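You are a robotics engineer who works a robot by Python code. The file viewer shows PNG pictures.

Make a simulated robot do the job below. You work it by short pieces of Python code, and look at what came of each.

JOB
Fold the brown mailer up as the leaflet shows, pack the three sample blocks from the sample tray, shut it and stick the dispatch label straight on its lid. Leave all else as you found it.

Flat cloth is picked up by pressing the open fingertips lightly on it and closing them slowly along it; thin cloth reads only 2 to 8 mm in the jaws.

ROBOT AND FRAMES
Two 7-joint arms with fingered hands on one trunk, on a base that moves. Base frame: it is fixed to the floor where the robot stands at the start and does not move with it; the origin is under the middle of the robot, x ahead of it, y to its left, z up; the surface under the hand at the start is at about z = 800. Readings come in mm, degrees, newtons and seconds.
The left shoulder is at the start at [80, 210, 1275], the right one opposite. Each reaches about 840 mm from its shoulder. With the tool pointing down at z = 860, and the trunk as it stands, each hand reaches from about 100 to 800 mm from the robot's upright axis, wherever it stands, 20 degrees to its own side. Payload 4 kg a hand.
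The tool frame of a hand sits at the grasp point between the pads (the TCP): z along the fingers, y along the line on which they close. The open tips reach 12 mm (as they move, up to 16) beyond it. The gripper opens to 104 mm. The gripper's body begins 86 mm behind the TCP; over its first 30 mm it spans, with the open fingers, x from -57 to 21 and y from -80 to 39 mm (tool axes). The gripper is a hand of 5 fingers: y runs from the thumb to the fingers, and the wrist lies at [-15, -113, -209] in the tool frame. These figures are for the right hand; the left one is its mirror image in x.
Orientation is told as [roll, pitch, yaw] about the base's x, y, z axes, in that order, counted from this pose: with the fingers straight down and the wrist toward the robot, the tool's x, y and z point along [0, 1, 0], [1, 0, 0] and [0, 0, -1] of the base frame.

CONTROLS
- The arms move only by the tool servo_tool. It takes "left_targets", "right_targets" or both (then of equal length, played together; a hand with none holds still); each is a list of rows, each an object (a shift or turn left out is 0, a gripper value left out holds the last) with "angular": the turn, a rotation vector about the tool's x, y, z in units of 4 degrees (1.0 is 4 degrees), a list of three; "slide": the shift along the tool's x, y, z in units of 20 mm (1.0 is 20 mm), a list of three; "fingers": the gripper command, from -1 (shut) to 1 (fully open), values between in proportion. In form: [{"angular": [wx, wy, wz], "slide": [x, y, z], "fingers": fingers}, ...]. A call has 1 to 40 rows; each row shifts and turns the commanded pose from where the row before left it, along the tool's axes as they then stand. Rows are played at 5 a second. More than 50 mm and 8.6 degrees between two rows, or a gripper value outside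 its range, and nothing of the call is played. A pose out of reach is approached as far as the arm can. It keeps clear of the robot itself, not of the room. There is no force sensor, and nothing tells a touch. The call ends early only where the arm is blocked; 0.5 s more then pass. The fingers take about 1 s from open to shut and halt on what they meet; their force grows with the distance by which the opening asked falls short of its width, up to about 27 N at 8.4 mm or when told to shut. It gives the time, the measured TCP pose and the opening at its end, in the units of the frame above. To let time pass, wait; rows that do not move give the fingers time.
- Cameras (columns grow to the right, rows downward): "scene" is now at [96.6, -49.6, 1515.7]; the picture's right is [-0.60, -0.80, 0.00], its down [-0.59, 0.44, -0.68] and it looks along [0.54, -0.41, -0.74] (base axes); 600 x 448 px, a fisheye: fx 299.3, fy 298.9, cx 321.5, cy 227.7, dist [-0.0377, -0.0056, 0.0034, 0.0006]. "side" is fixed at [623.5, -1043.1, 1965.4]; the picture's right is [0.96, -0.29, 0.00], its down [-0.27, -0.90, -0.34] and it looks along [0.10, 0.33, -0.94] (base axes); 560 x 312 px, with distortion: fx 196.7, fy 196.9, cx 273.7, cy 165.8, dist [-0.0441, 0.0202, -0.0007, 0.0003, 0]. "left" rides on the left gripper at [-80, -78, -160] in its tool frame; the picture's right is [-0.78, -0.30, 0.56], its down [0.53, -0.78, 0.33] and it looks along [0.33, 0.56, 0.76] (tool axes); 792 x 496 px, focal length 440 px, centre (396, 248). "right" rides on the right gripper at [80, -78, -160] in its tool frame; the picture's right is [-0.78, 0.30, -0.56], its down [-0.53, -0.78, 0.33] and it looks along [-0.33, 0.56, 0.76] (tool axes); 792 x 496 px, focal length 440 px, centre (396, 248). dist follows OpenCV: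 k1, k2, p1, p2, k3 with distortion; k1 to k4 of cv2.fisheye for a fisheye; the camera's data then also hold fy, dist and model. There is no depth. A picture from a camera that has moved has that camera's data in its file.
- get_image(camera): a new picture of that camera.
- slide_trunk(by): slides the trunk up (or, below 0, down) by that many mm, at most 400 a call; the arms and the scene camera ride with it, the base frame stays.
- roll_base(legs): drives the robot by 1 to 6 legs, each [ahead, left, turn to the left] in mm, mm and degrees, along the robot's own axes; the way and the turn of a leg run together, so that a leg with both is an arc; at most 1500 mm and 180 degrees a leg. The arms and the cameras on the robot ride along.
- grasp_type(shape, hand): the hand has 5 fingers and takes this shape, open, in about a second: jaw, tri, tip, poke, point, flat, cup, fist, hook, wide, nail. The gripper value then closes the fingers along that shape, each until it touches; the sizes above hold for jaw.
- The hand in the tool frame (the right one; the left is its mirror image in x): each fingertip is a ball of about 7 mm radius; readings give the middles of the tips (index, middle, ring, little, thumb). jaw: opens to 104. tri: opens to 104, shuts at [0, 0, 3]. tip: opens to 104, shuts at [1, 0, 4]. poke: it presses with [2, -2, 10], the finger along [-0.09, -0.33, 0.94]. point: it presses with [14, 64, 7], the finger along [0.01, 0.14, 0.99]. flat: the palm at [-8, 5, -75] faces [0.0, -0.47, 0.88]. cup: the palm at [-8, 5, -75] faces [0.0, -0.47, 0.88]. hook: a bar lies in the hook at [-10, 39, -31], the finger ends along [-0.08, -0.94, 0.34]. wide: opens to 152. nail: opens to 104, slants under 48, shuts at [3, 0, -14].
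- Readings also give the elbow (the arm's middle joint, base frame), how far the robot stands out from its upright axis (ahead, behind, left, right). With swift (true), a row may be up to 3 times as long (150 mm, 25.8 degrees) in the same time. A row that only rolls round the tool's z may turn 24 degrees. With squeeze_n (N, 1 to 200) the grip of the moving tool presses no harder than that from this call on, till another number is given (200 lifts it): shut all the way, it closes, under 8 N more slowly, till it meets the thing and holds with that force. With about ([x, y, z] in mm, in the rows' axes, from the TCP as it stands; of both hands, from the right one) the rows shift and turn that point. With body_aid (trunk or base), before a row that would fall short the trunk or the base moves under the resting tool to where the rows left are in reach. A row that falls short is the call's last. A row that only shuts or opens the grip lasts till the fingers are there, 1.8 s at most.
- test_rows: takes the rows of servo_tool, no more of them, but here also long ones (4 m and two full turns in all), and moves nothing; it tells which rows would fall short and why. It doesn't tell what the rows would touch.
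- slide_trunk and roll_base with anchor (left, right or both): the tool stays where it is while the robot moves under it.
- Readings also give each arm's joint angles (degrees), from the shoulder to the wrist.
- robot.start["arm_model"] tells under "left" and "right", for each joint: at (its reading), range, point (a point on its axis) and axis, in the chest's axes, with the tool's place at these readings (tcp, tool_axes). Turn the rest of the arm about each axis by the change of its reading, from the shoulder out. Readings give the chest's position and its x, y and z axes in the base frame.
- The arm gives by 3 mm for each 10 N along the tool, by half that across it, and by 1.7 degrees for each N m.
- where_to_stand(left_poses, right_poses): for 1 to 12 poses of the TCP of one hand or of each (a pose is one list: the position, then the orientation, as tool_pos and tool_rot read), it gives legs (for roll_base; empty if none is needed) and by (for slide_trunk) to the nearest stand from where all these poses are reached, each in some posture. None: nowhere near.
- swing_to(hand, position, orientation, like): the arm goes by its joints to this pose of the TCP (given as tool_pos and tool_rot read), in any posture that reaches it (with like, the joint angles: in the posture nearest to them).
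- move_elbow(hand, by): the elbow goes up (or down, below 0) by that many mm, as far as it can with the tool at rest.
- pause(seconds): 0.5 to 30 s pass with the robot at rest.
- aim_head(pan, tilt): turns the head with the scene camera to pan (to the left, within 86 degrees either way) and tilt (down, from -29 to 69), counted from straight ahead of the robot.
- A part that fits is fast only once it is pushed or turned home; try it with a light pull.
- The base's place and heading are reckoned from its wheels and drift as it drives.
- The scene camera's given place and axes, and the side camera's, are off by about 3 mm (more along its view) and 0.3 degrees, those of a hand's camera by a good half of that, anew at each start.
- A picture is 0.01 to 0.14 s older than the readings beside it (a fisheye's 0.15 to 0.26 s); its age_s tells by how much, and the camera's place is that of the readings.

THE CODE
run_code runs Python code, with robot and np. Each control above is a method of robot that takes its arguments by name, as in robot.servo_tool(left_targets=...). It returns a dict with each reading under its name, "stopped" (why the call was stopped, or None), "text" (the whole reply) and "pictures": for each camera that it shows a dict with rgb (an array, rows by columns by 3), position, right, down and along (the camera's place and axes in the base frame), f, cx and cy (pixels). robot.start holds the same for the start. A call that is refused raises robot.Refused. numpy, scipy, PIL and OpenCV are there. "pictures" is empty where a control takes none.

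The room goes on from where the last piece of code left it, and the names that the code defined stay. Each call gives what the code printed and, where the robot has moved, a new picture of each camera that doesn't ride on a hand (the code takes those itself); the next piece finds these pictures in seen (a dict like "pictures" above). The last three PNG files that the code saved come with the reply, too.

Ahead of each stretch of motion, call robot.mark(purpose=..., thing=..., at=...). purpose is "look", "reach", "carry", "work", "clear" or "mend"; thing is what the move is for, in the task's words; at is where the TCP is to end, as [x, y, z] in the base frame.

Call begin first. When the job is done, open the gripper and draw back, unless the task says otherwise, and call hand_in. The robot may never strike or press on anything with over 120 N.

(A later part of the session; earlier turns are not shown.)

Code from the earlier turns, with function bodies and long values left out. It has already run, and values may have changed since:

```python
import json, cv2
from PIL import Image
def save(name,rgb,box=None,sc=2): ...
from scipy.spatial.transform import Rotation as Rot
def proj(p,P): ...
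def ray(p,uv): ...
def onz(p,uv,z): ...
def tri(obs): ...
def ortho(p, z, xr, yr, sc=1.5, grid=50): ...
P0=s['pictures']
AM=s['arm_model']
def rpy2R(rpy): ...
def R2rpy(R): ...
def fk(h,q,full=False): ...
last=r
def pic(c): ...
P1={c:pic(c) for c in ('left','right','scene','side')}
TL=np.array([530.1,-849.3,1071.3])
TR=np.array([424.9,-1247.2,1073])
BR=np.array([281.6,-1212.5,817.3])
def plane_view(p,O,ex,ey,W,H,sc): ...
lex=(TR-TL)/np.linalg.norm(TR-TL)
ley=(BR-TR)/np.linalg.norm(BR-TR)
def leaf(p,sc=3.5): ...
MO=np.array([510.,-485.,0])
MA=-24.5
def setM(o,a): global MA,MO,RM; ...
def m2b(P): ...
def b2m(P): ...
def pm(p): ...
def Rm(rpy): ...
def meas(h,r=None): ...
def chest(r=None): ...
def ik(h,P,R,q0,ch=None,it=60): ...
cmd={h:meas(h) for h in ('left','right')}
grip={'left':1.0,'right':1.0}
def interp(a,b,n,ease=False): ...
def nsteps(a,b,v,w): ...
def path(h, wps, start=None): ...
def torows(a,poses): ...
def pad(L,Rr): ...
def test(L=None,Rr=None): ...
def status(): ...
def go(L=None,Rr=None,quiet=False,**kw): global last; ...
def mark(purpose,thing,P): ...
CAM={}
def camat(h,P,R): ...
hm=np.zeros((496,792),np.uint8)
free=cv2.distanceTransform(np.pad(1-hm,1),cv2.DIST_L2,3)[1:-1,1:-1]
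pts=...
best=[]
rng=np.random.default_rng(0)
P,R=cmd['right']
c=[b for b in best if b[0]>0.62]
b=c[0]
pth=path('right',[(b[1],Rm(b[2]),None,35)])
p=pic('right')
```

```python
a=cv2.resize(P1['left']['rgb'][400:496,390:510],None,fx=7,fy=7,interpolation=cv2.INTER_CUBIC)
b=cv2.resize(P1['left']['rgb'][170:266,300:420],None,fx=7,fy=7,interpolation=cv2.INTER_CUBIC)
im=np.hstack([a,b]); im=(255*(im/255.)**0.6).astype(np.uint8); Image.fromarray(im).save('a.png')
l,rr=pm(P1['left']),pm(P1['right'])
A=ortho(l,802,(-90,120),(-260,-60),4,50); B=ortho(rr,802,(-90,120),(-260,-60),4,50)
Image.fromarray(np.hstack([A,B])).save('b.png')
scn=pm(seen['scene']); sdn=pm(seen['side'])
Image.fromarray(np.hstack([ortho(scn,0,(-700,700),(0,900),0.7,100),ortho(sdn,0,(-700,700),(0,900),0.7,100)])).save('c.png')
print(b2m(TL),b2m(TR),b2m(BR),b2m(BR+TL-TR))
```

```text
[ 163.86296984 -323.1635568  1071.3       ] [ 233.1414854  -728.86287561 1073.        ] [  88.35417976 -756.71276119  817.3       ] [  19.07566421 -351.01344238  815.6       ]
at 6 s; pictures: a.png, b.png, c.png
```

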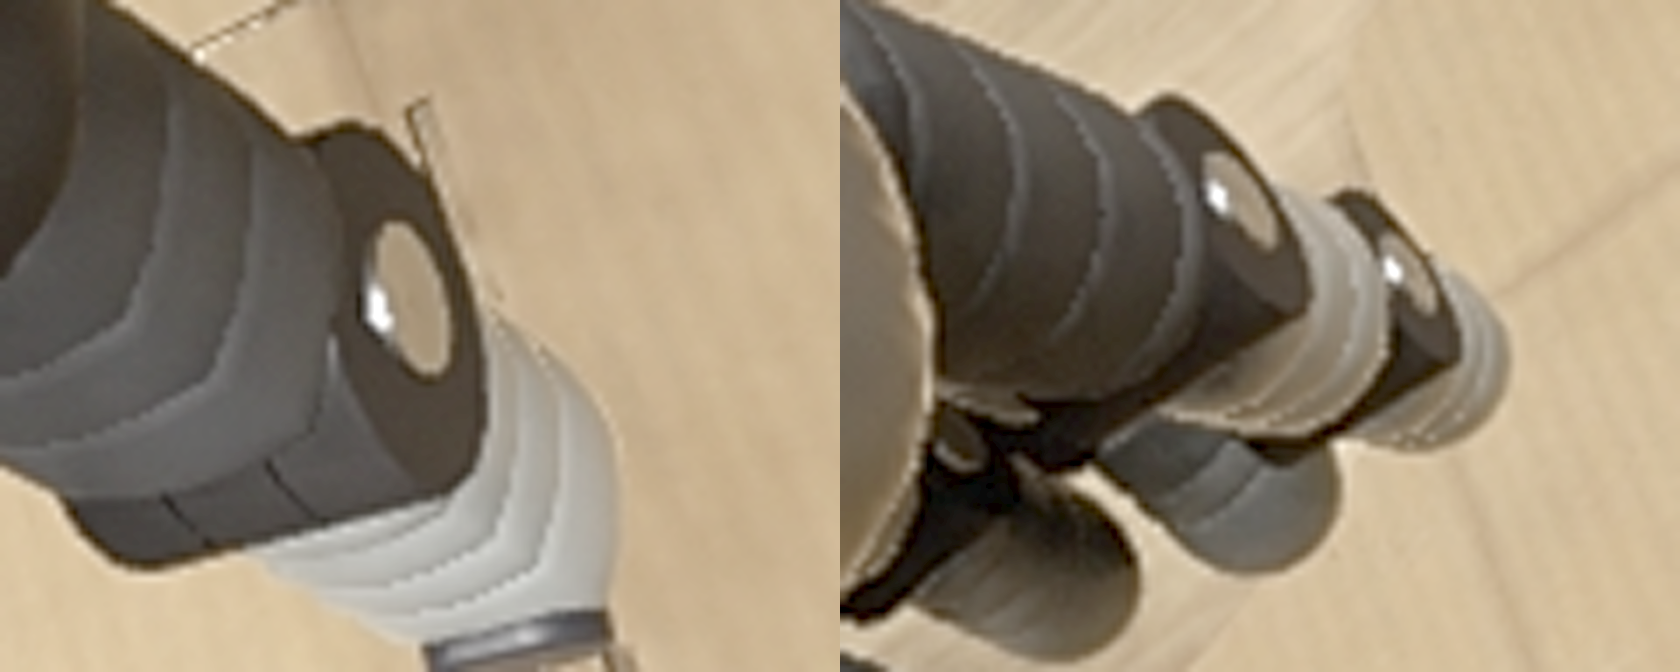

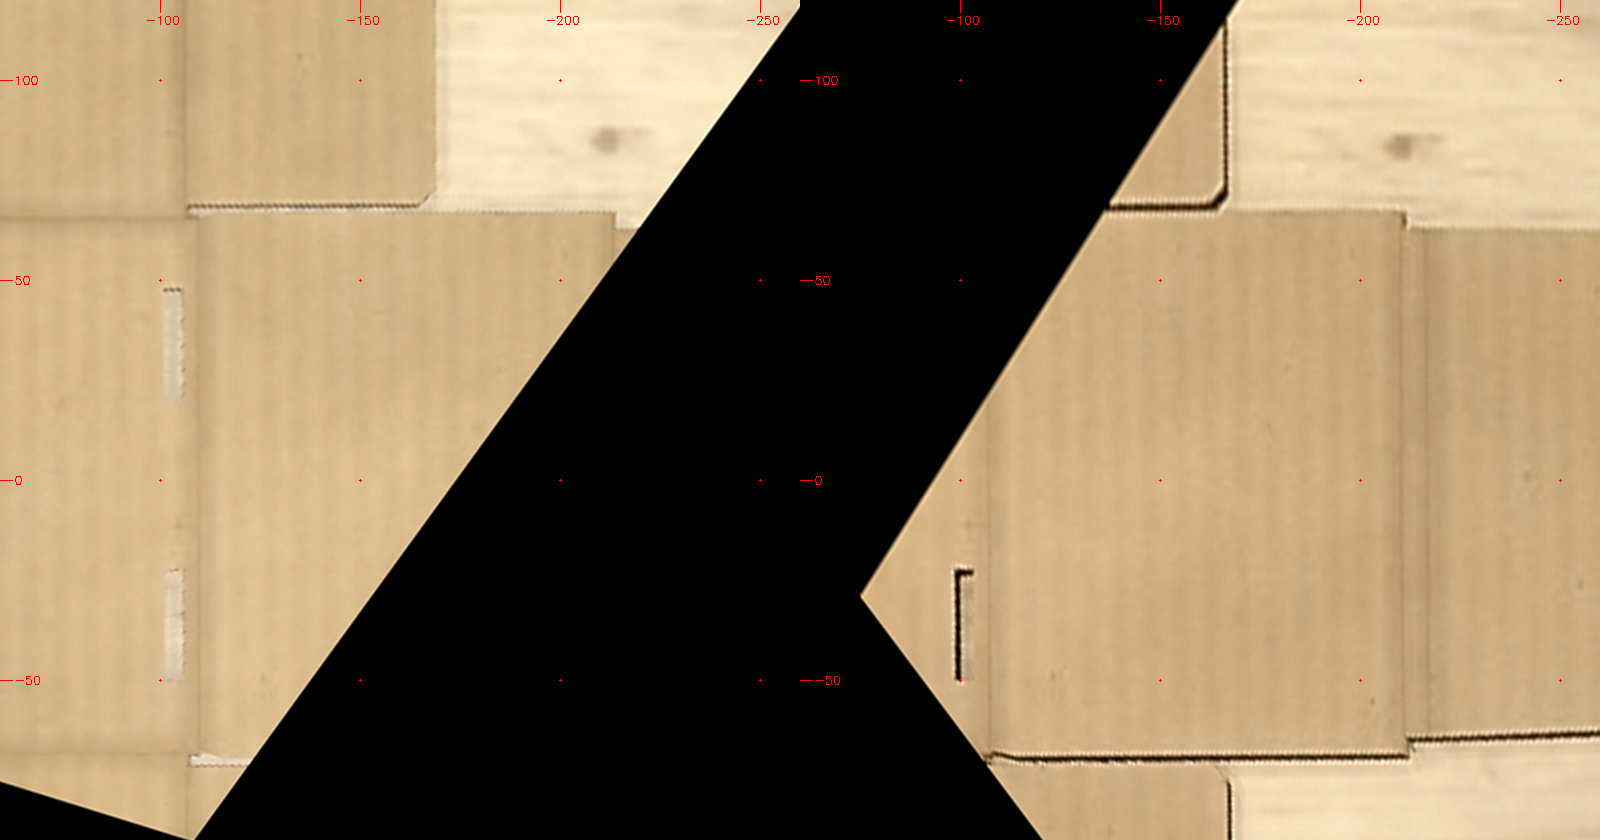

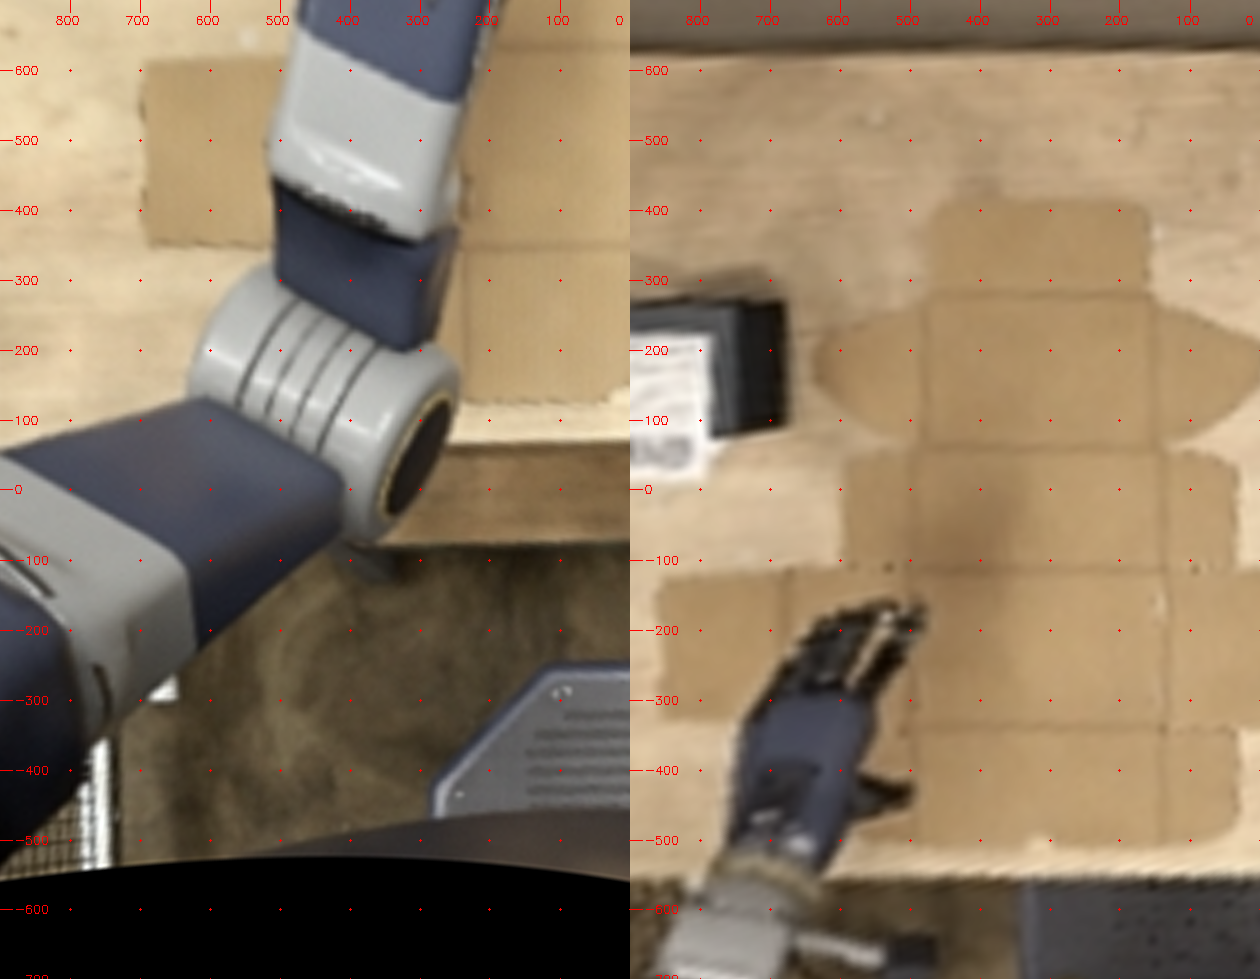

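```python
def shape(h,sh):
    global last
    last=robot.grasp_type(shape=sh,hand=h); grip[h]=1.0
def G(w): return w/52.-1
cmd['right']=meas('right')
L=path('left',[([-40,45,840],Rm([0,0,0]),None,35),([-44,45,815],None,None,10)])
mark('reach','brown mailer',[-44,45,815])
shape('right','nail')
Rr=path('right',[([-90,-300,1070],Rm([0,-8,-8]),G(70),35),([40,-170,960],Rm([0,0,-10]),G(40),35)])
test(L,Rr)
go(L,Rr)
print(last['left_fingertips'],last['right_fingertips'],last['chest position'])
pl,pr=pic('left'),pic('right')
save('a.png',pl['rgb'],None,1.8); save('b.png',pr['rgb'],None,1.8)
```

```text
every row is in reach
left fingertips at the last pose, as now bent (base frame): [[544.0, -457.0, 812.0], [552.0, -442.0, 811.0], [560.0, -427.0, 815.0], [563.0, -412.0, 834.0], [440.0, -403.0, 813.0]]
right fingertips at the last pose, as now bent (base frame): [[529.0, -691.0, 956.0], [474.0, -664.0, 1005.0], [461.0, -675.0, 1013.0], [453.0, -683.0, 1017.0], [432.0, -625.0, 958.0]]
left pos [-44.7  46.3 813.1] rpy [-0.   0.2 -0.1] err [-0.7  1.3 -1.9] [ 0.   0.2 -0.1] w 103.8 jaw q [-23  10  -6  86 -18 -63  32]
right pos [  40.  -169.4  959.8] rpy [ -0.3   0.1 -10.2] err [ 0.   0.6 -0.2] [-0.3  0.2 -0.2] w 40.8 nail q [  6  29 -17  92  -5 -86  21]
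[[-6.0, 58.2, 2.7], [11.0, 59.1, 3.7], [27.9, 59.7, -0.1], [42.7, 56.7, -19.3], [-0.3, -59.8, 1.8]] [[1.4, 27.9, -14.1], [-9.1, -3.9, -46.7], [-25.7, -7.0, -54.7], [-37.4, -8.5, -61.9], [1.2, -27.8, -14.8]] [36.6, -269.2, 1276.3]
at 11 s; pictures: scene, side, a.png, b.png
```

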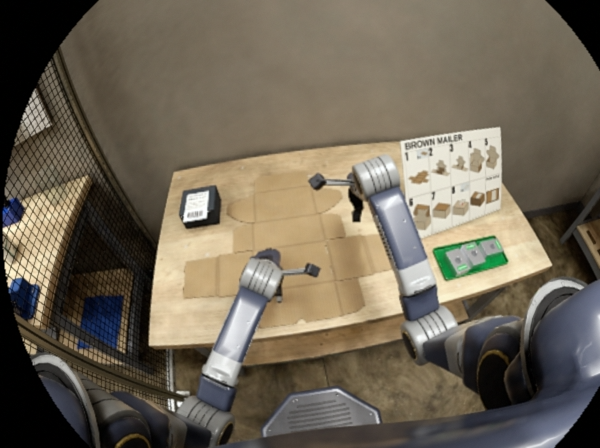

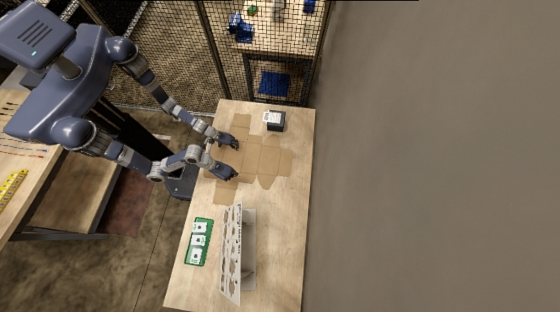

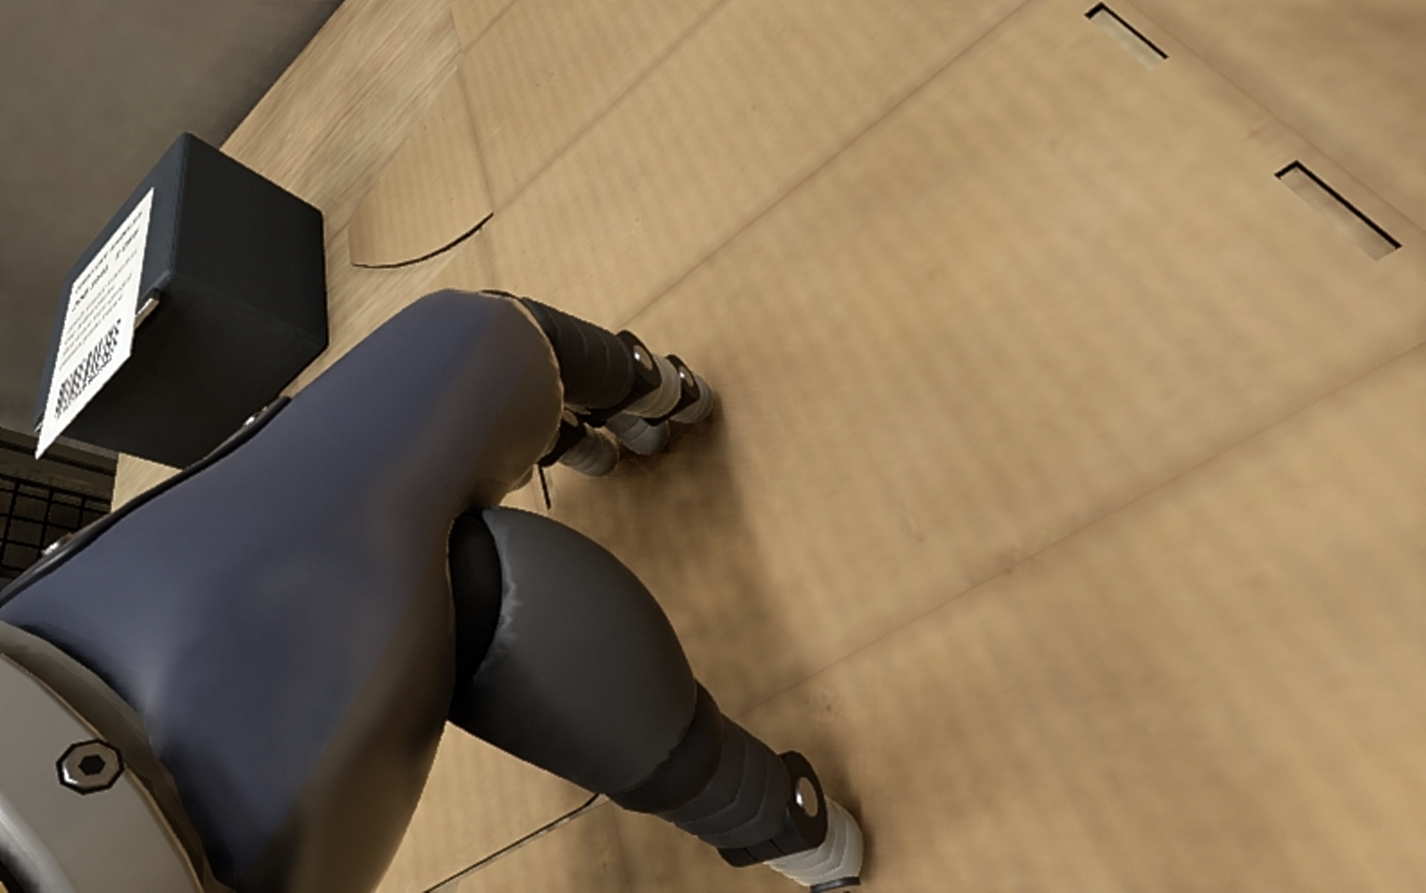

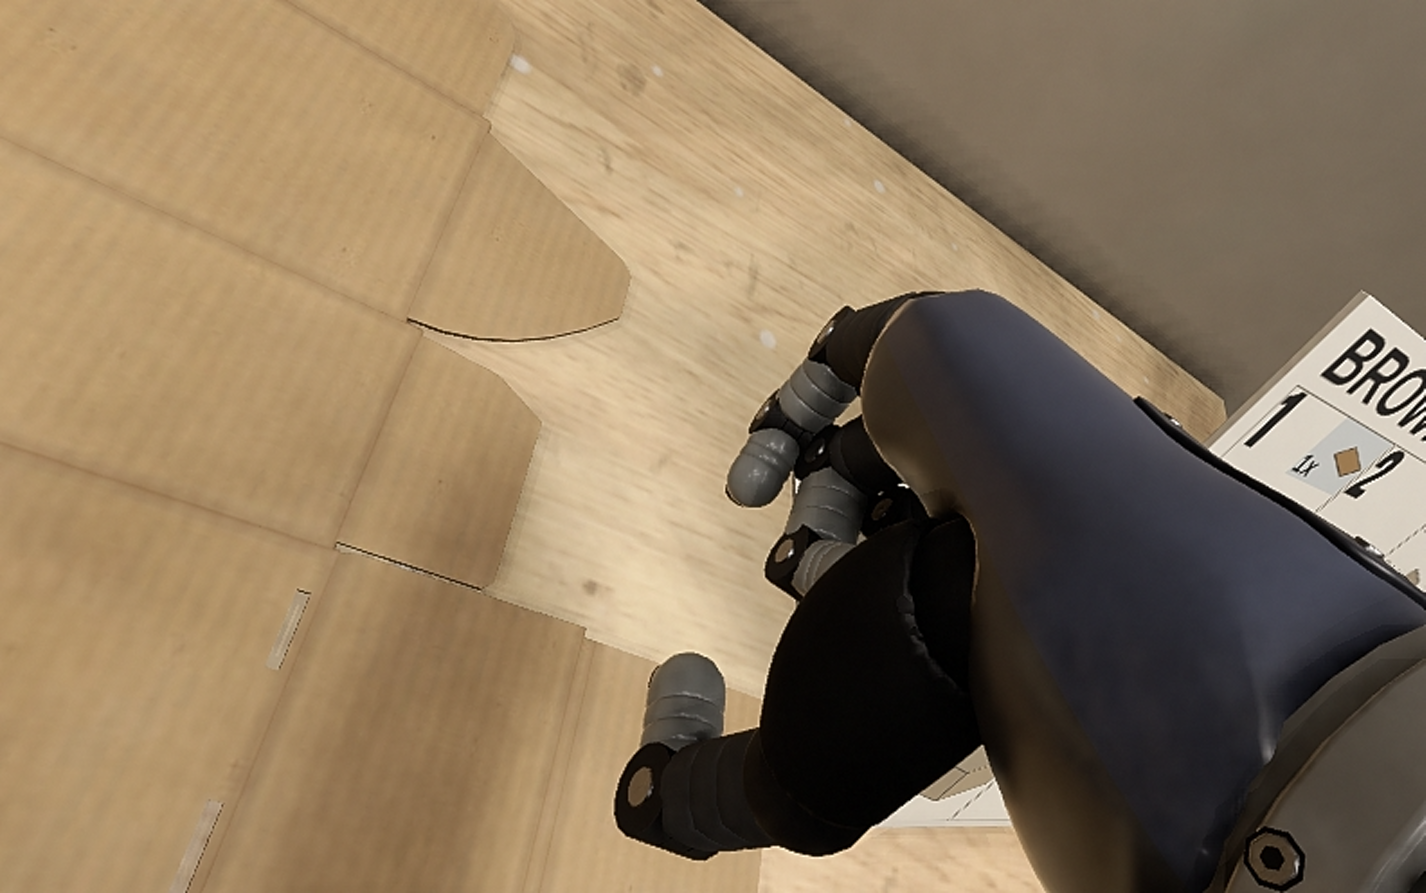

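```python
def toolcam(h,p,r=None):
    P,R=meas(h,r); q=pm(p); t=dict(q); t['position']=R.T@(q['position']-P)
    for k in ('right','down','along'): t[k]=R.T@q[k]
    return t
def profile(h,p,x=2,sc=8):
    t=toolcam(h,p); im=plane_view(t,np.array([x,-80,-100.]),np.array([0,1.,0]),np.array([0,0,1.]),170,120,sc)
    im=(255*(im/255.)**0.6).astype(np.uint8)
    for y in range(-80,91,10):
        for z in range(-100,21,10): cv2.circle(im,(int((y+80)*sc),int((z+100)*sc)),2 if (y%50 or z%50) else 4,(255,0,0),-1)
    for f in last[h+'_fingertips']: cv2.circle(im,(int((f[1]+80)*sc),int((f[2]+100)*sc)),7*sc,(0,255,0),1)
    return im
Image.fromarray(profile('right',pr)).save('a.png')
P3={'left':pl,'right':pr}
A=ortho(pm(pl),801.5,(-90,120),(-160,40),4,50); B=ortho(pm(pr),801.5,(-90,120),(-160,40),4,50)
Image.fromarray(np.hstack([A,B])).save('b.png')
Image.fromarray(ortho(pm(pr),801.5,(0,400),(-260,100),3,50)).save('c.png')
```

```text
at 11 s; pictures: a.png, b.png, c.png
```

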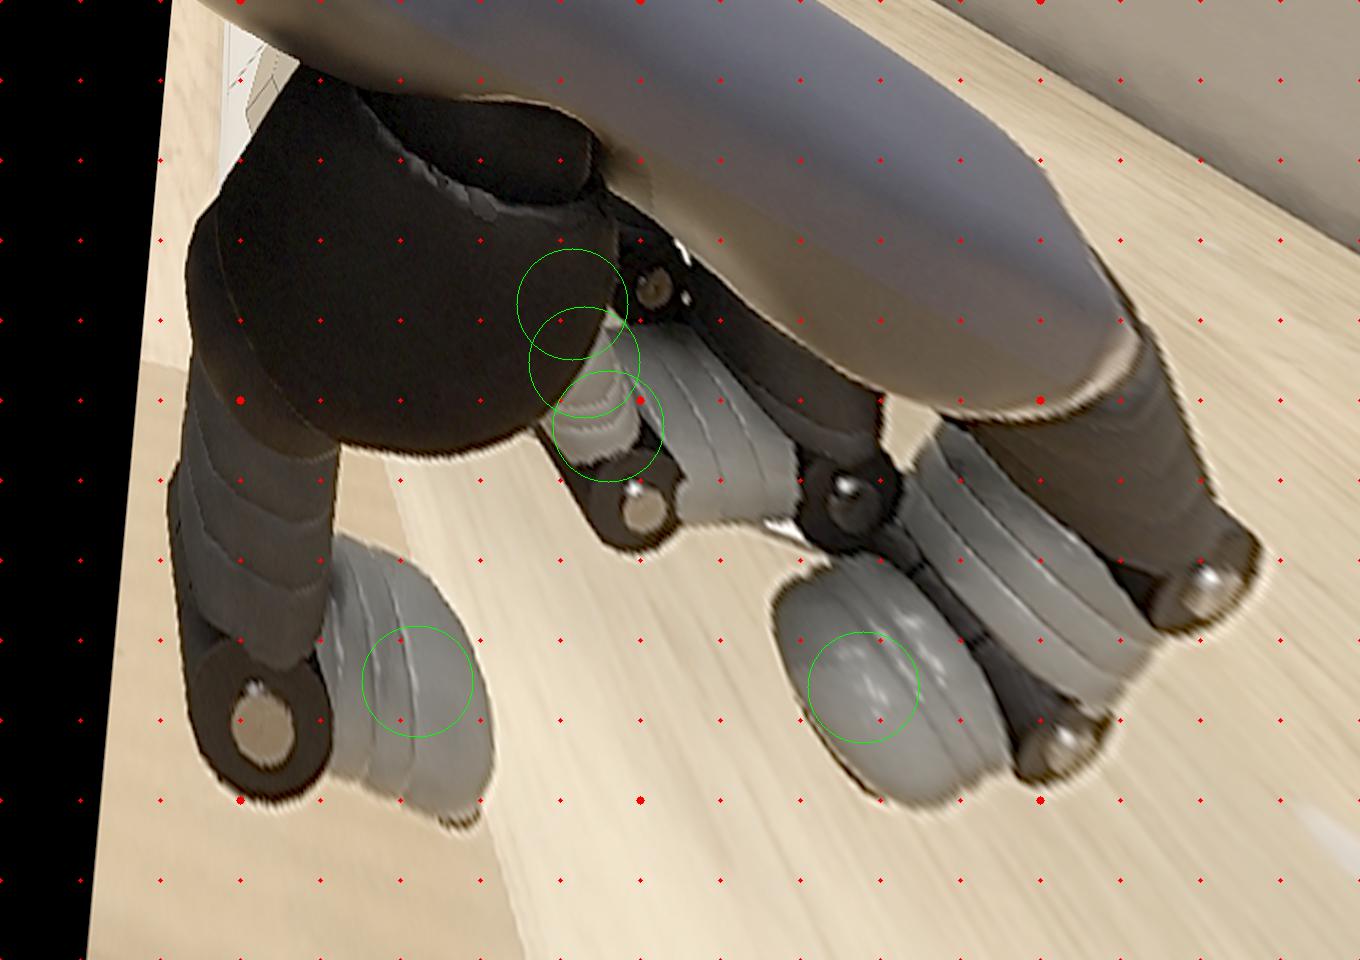

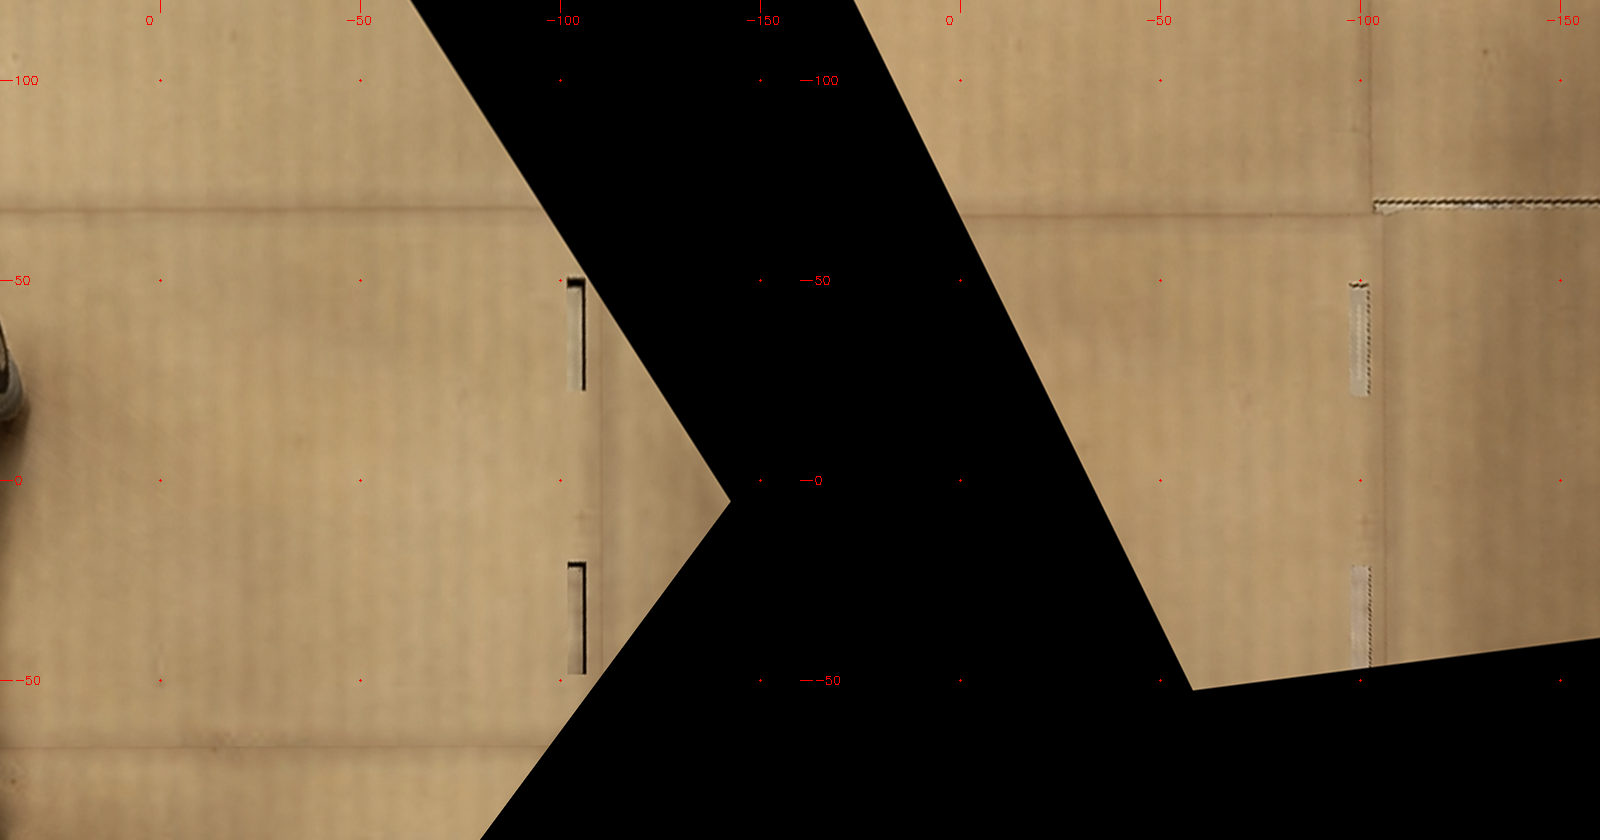

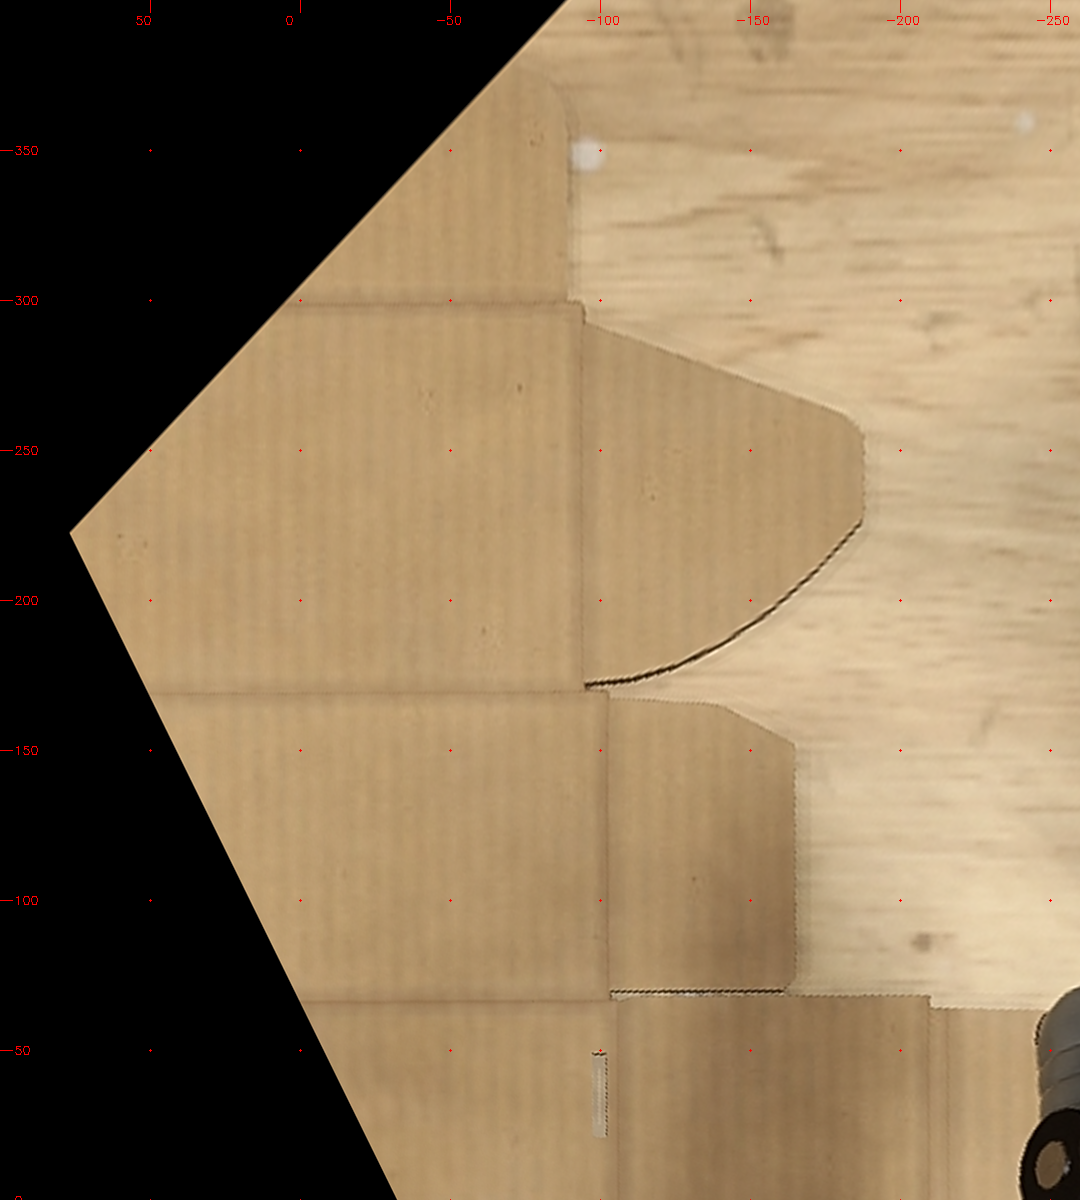

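```python
mark('work','brown mailer',[-99,45,811])
go(path('left',[([-44,45,811.5],None,None,2)]))
print(last['left_fingertips'],last['chest position'])
```

```text
left pos [-43.7  45.5 813.4] rpy [ 0.1 -0.3 -0.1] err [0.3 0.5 1.9] [ 0.1 -0.3 -0.1] w 103.2 jaw q [-23  10  -6  86 -18 -63  32]
right pos [  39.5 -169.5  960.2] rpy [ -0.3   0.1 -10.2] err [-0.5  0.5  0.2] [-0.3  0.2 -0.2] w 40.8 nail q [  6  29 -17  92  -5 -86  21]
[[-6.0, 58.2, 2.7], [11.0, 59.1, 3.7], [27.9, 59.7, -0.1], [42.7, 56.7, -19.3], [-0.3, -59.8, 1.8]] [36.2, -269.0, 1276.2]
at 11 s; pictures: scene, side
```

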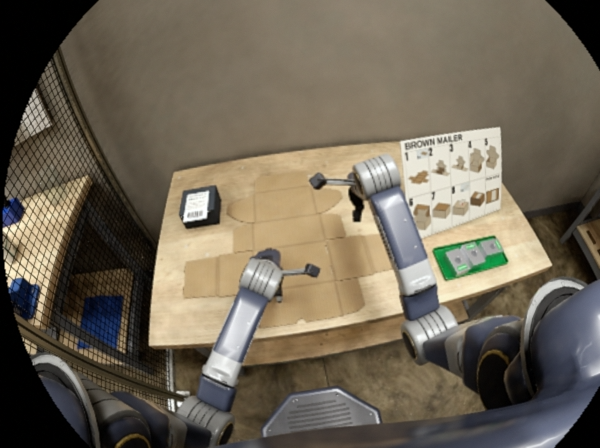

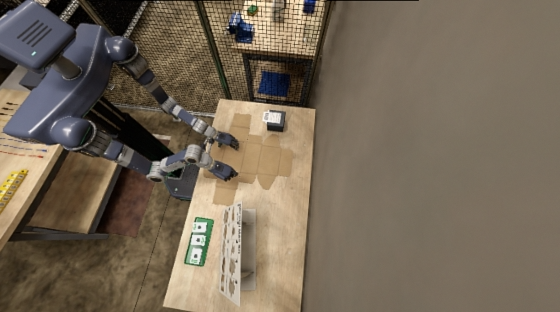

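```python
L=path('left',[([-100,45,811.5],None,None,10)])
Rr=path('right',[([190,-125,880],Rm([0,-0,-15]),G(44),30)])
test(L,Rr)
go(L,Rr)
print(last['left_fingertips'],last['right_fingertips'],last['chest position'])
pl,pr=pic('left'),pic('right')
save('a.png',pl['rgb'],None,1.8); save('b.png',pr['rgb'],None,1.8)
Image.fromarray(ortho(pm(pr),802.3,(60,360),(-230,50),4,50)).save('c.png')
```

```text
every row is in reach
left fingertips at the last pose, as now bent (base frame): [[493.0, -434.0, 809.0], [501.0, -419.0, 807.0], [509.0, -403.0, 811.0], [512.0, -389.0, 830.0], [389.0, -380.0, 809.0]]
right fingertips at the last pose, as now bent (base frame): [[657.0, -696.0, 893.0], [627.0, -684.0, 926.0], [615.0, -694.0, 934.0], [607.0, -702.0, 941.0], [615.0, -661.0, 894.0]]
left pos [-98.6  44.4 814.6] rpy [-0.3 -0.7 -0.1] err [ 1.4 -0.6  3.1] [-0.3 -0.7 -0.1] w 103.6 jaw q [-25   0  -8  95 -21 -64  37]
right pos [ 188.9 -125.4  878.2] rpy [ -0.3   0.1 -14.9] err [-1.1 -0.4 -1.8] [-0.3  0.2  0.1] w 44.5 nail q [ -5  54 -16  35  -9 -56  37]
[[-6.0, 58.2, 2.7], [11.0, 59.1, 3.7], [27.9, 59.7, -0.1], [42.7, 56.7, -19.3], [-0.3, -59.8, 1.8]] [[0.4, 28.3, -14.1], [-9.1, -3.9, -46.7], [-25.7, -7.0, -54.7], [-36.0, -8.6, -62.0], [0.7, -30.2, -15.1]] [36.9, -269.2, 1275.3]
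at 13 s; pictures: scene, side, a.png, b.png, c.png
```

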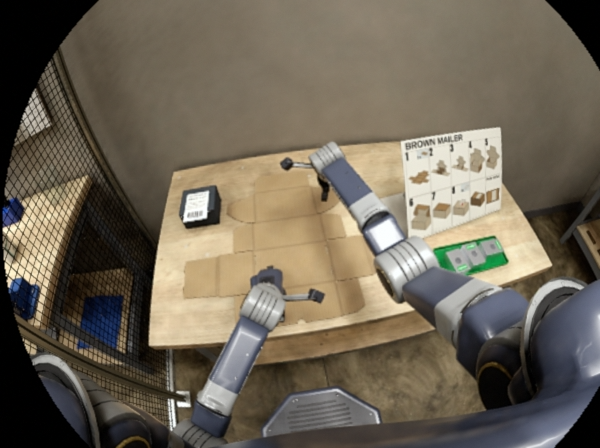

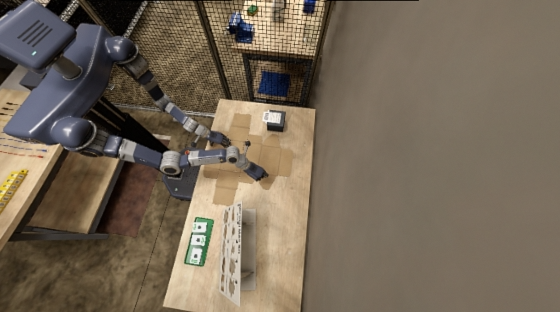

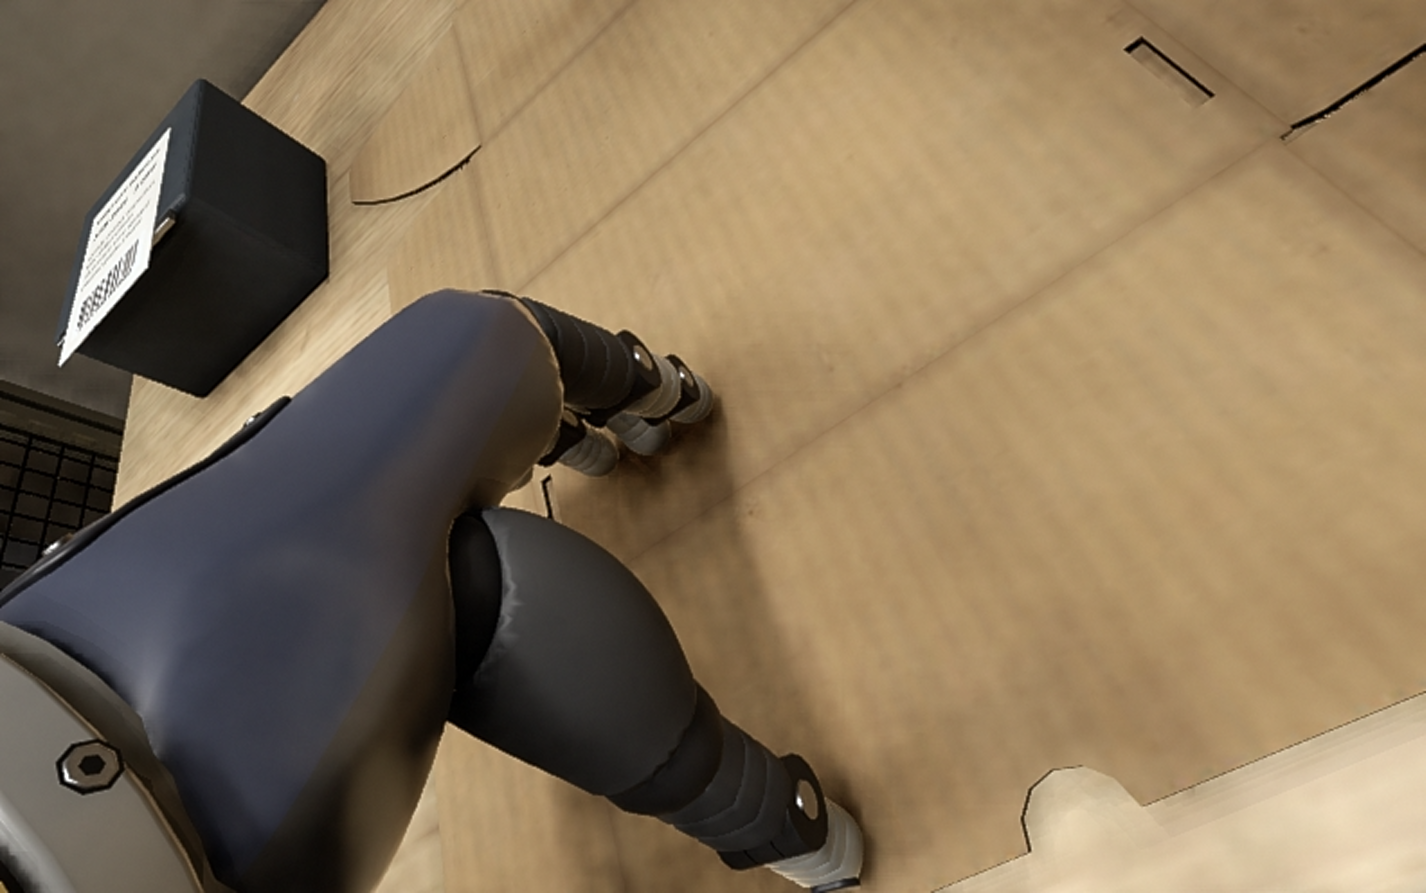

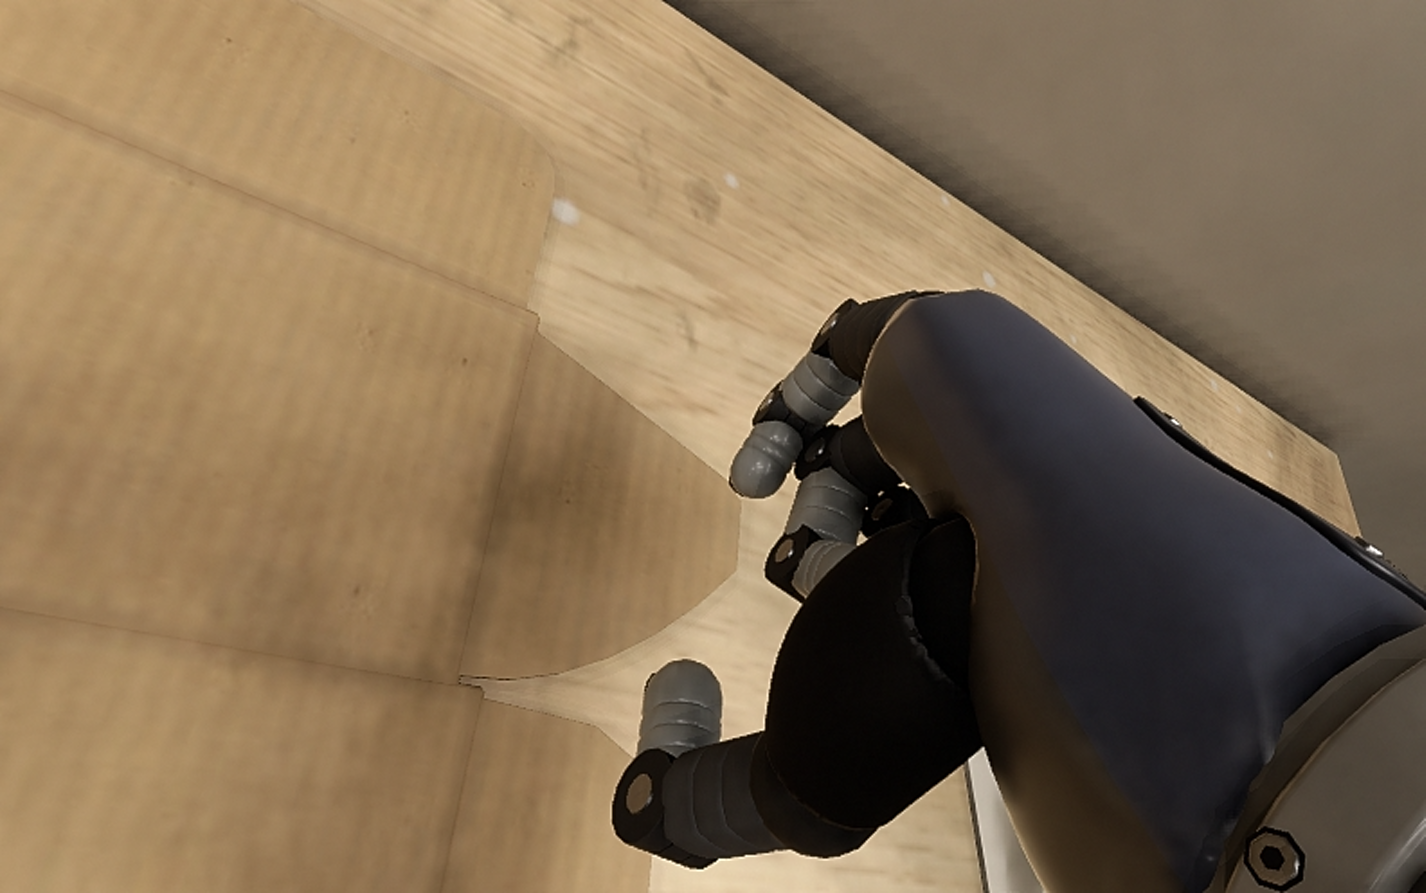

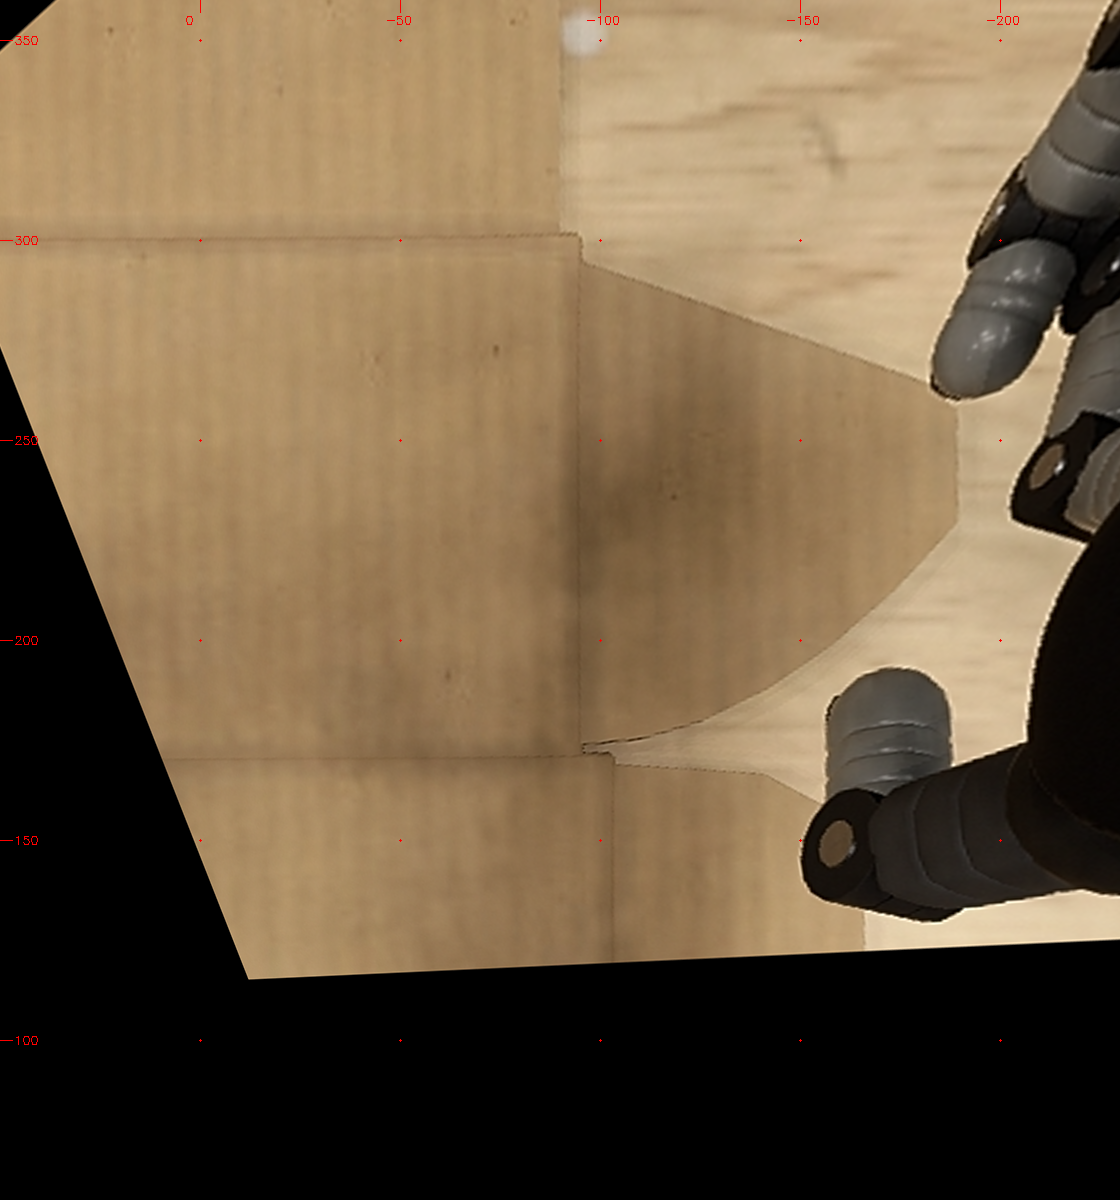

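```python
cp,cR=chest()
for dx,dz in [(85,-120),(70,-150),(85,-90)]:
    ch=(cp+[dx,0,dz],cR)
    print(dx,dz,[np.round(x) for x in ik('right',[277,-110,796],Rm([0,0,-12])@Rot.from_euler('x',-4,degrees=True).as_matrix(),last['right_joint angles'],ch)],[np.round(x) for x in ik('left',cmd['left'][0],cmd['left'][1],last['left_joint angles'],ch)])
print(R2rpy(Rm([0,0,0])@Rot.from_euler('x',10,degrees=True).as_matrix()), (Rm([0,0,0])@Rot.from_euler('x',10,degrees=True).as_matrix())[:,2])
```

```text
85 -120 [array([ -6.,  53., -17.,  42.,  -9., -58.,  35.]), np.float64(0.0), np.float64(0.0)] [array([-31.,  -4., -14., 123., -26., -91.,  37.]), np.float64(0.0), np.float64(0.0)]
70 -150 [array([ -6.,  58., -16.,  39.,  -8., -60.,  33.]), np.float64(0.0), np.float64(0.0)] [array([-30.,   3., -13., 124., -24., -97.,  34.]), np.float64(0.0), np.float64(0.0)]
85 -90 [array([ -6.,  52., -17.,  37., -10., -53.,  37.]), np.float64(0.0), np.float64(0.0)] [array([-30.,  -7., -14., 119., -26., -84.,  40.]), np.float64(0.0), np.float64(0.0)]
[ 0. 10.  0.] [-0.17364818  0.         -0.98480775]
at 13 s; pictures: none, as the robot has not moved
```

```python
def Rt(yaw,th,roll=0):   # yaw about z, th: fingers tilted forward (thumb side lower), roll about tool y
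    return Rm([0,0,yaw])@Rot.from_euler('x',-th,degrees=True).as_matrix()@Rot.from_euler('y',roll,degrees=True).as_matrix()
mark('reach','brown mailer',[274,-125,878])
last=robot.slide_trunk(by=-120,anchor='both'); print(last['stopped']); status()
last=robot.roll_base(legs=[[85,0,0]],anchor='left'); print(last['stopped']); status()
print(chest()[0], last['left_elbow'],last['right_elbow'])
pl,pr=pic('left'),pic('right')
save('a.png',pl['rgb'],None,1.8)
Image.fromarray(ortho(pm(pr),802.3,(160,400),(-230,50),4,50)).save('c.png')
```

```text
None
left pos [-98.5  44.  814.5] rpy [-0.3 -0.8 -0.1] err [ 1.5 -1.   3. ] [-0.3 -0.8 -0.1] w 103.5 jaw q [-26   9  -8 111 -18 -87  29]
right pos [ 189.4 -125.6  878.4] rpy [ -0.3   0.1 -14.9] err [-0.6 -0.6 -1.6] [-0.3  0.2  0.1] w 44.5 nail q [ -4  60 -16  47  -5 -74  32]
None
left pos [-100.3   47.4  813.9] rpy [-0.5 -0.7 -0.3] err [-0.3  2.4  2.4] [-0.5 -0.7 -0.3] w 103.8 jaw q [-31  -4 -14 124 -26 -90  37]
right pos [ 272.6 -124.3  878.6] rpy [ -0.3   0.  -14.9] err [82.6  0.7 -1.4] [-0.3  0.1  0.1] w 44.5 nail q [ -4  60 -16  47  -5 -74  32]
[-442.31173335    1.16172622 1154.        ] [246.7, -106.7, 856.3] [333.1, -614.7, 989.4]
at 18 s; pictures: scene, side, a.png, c.png
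```

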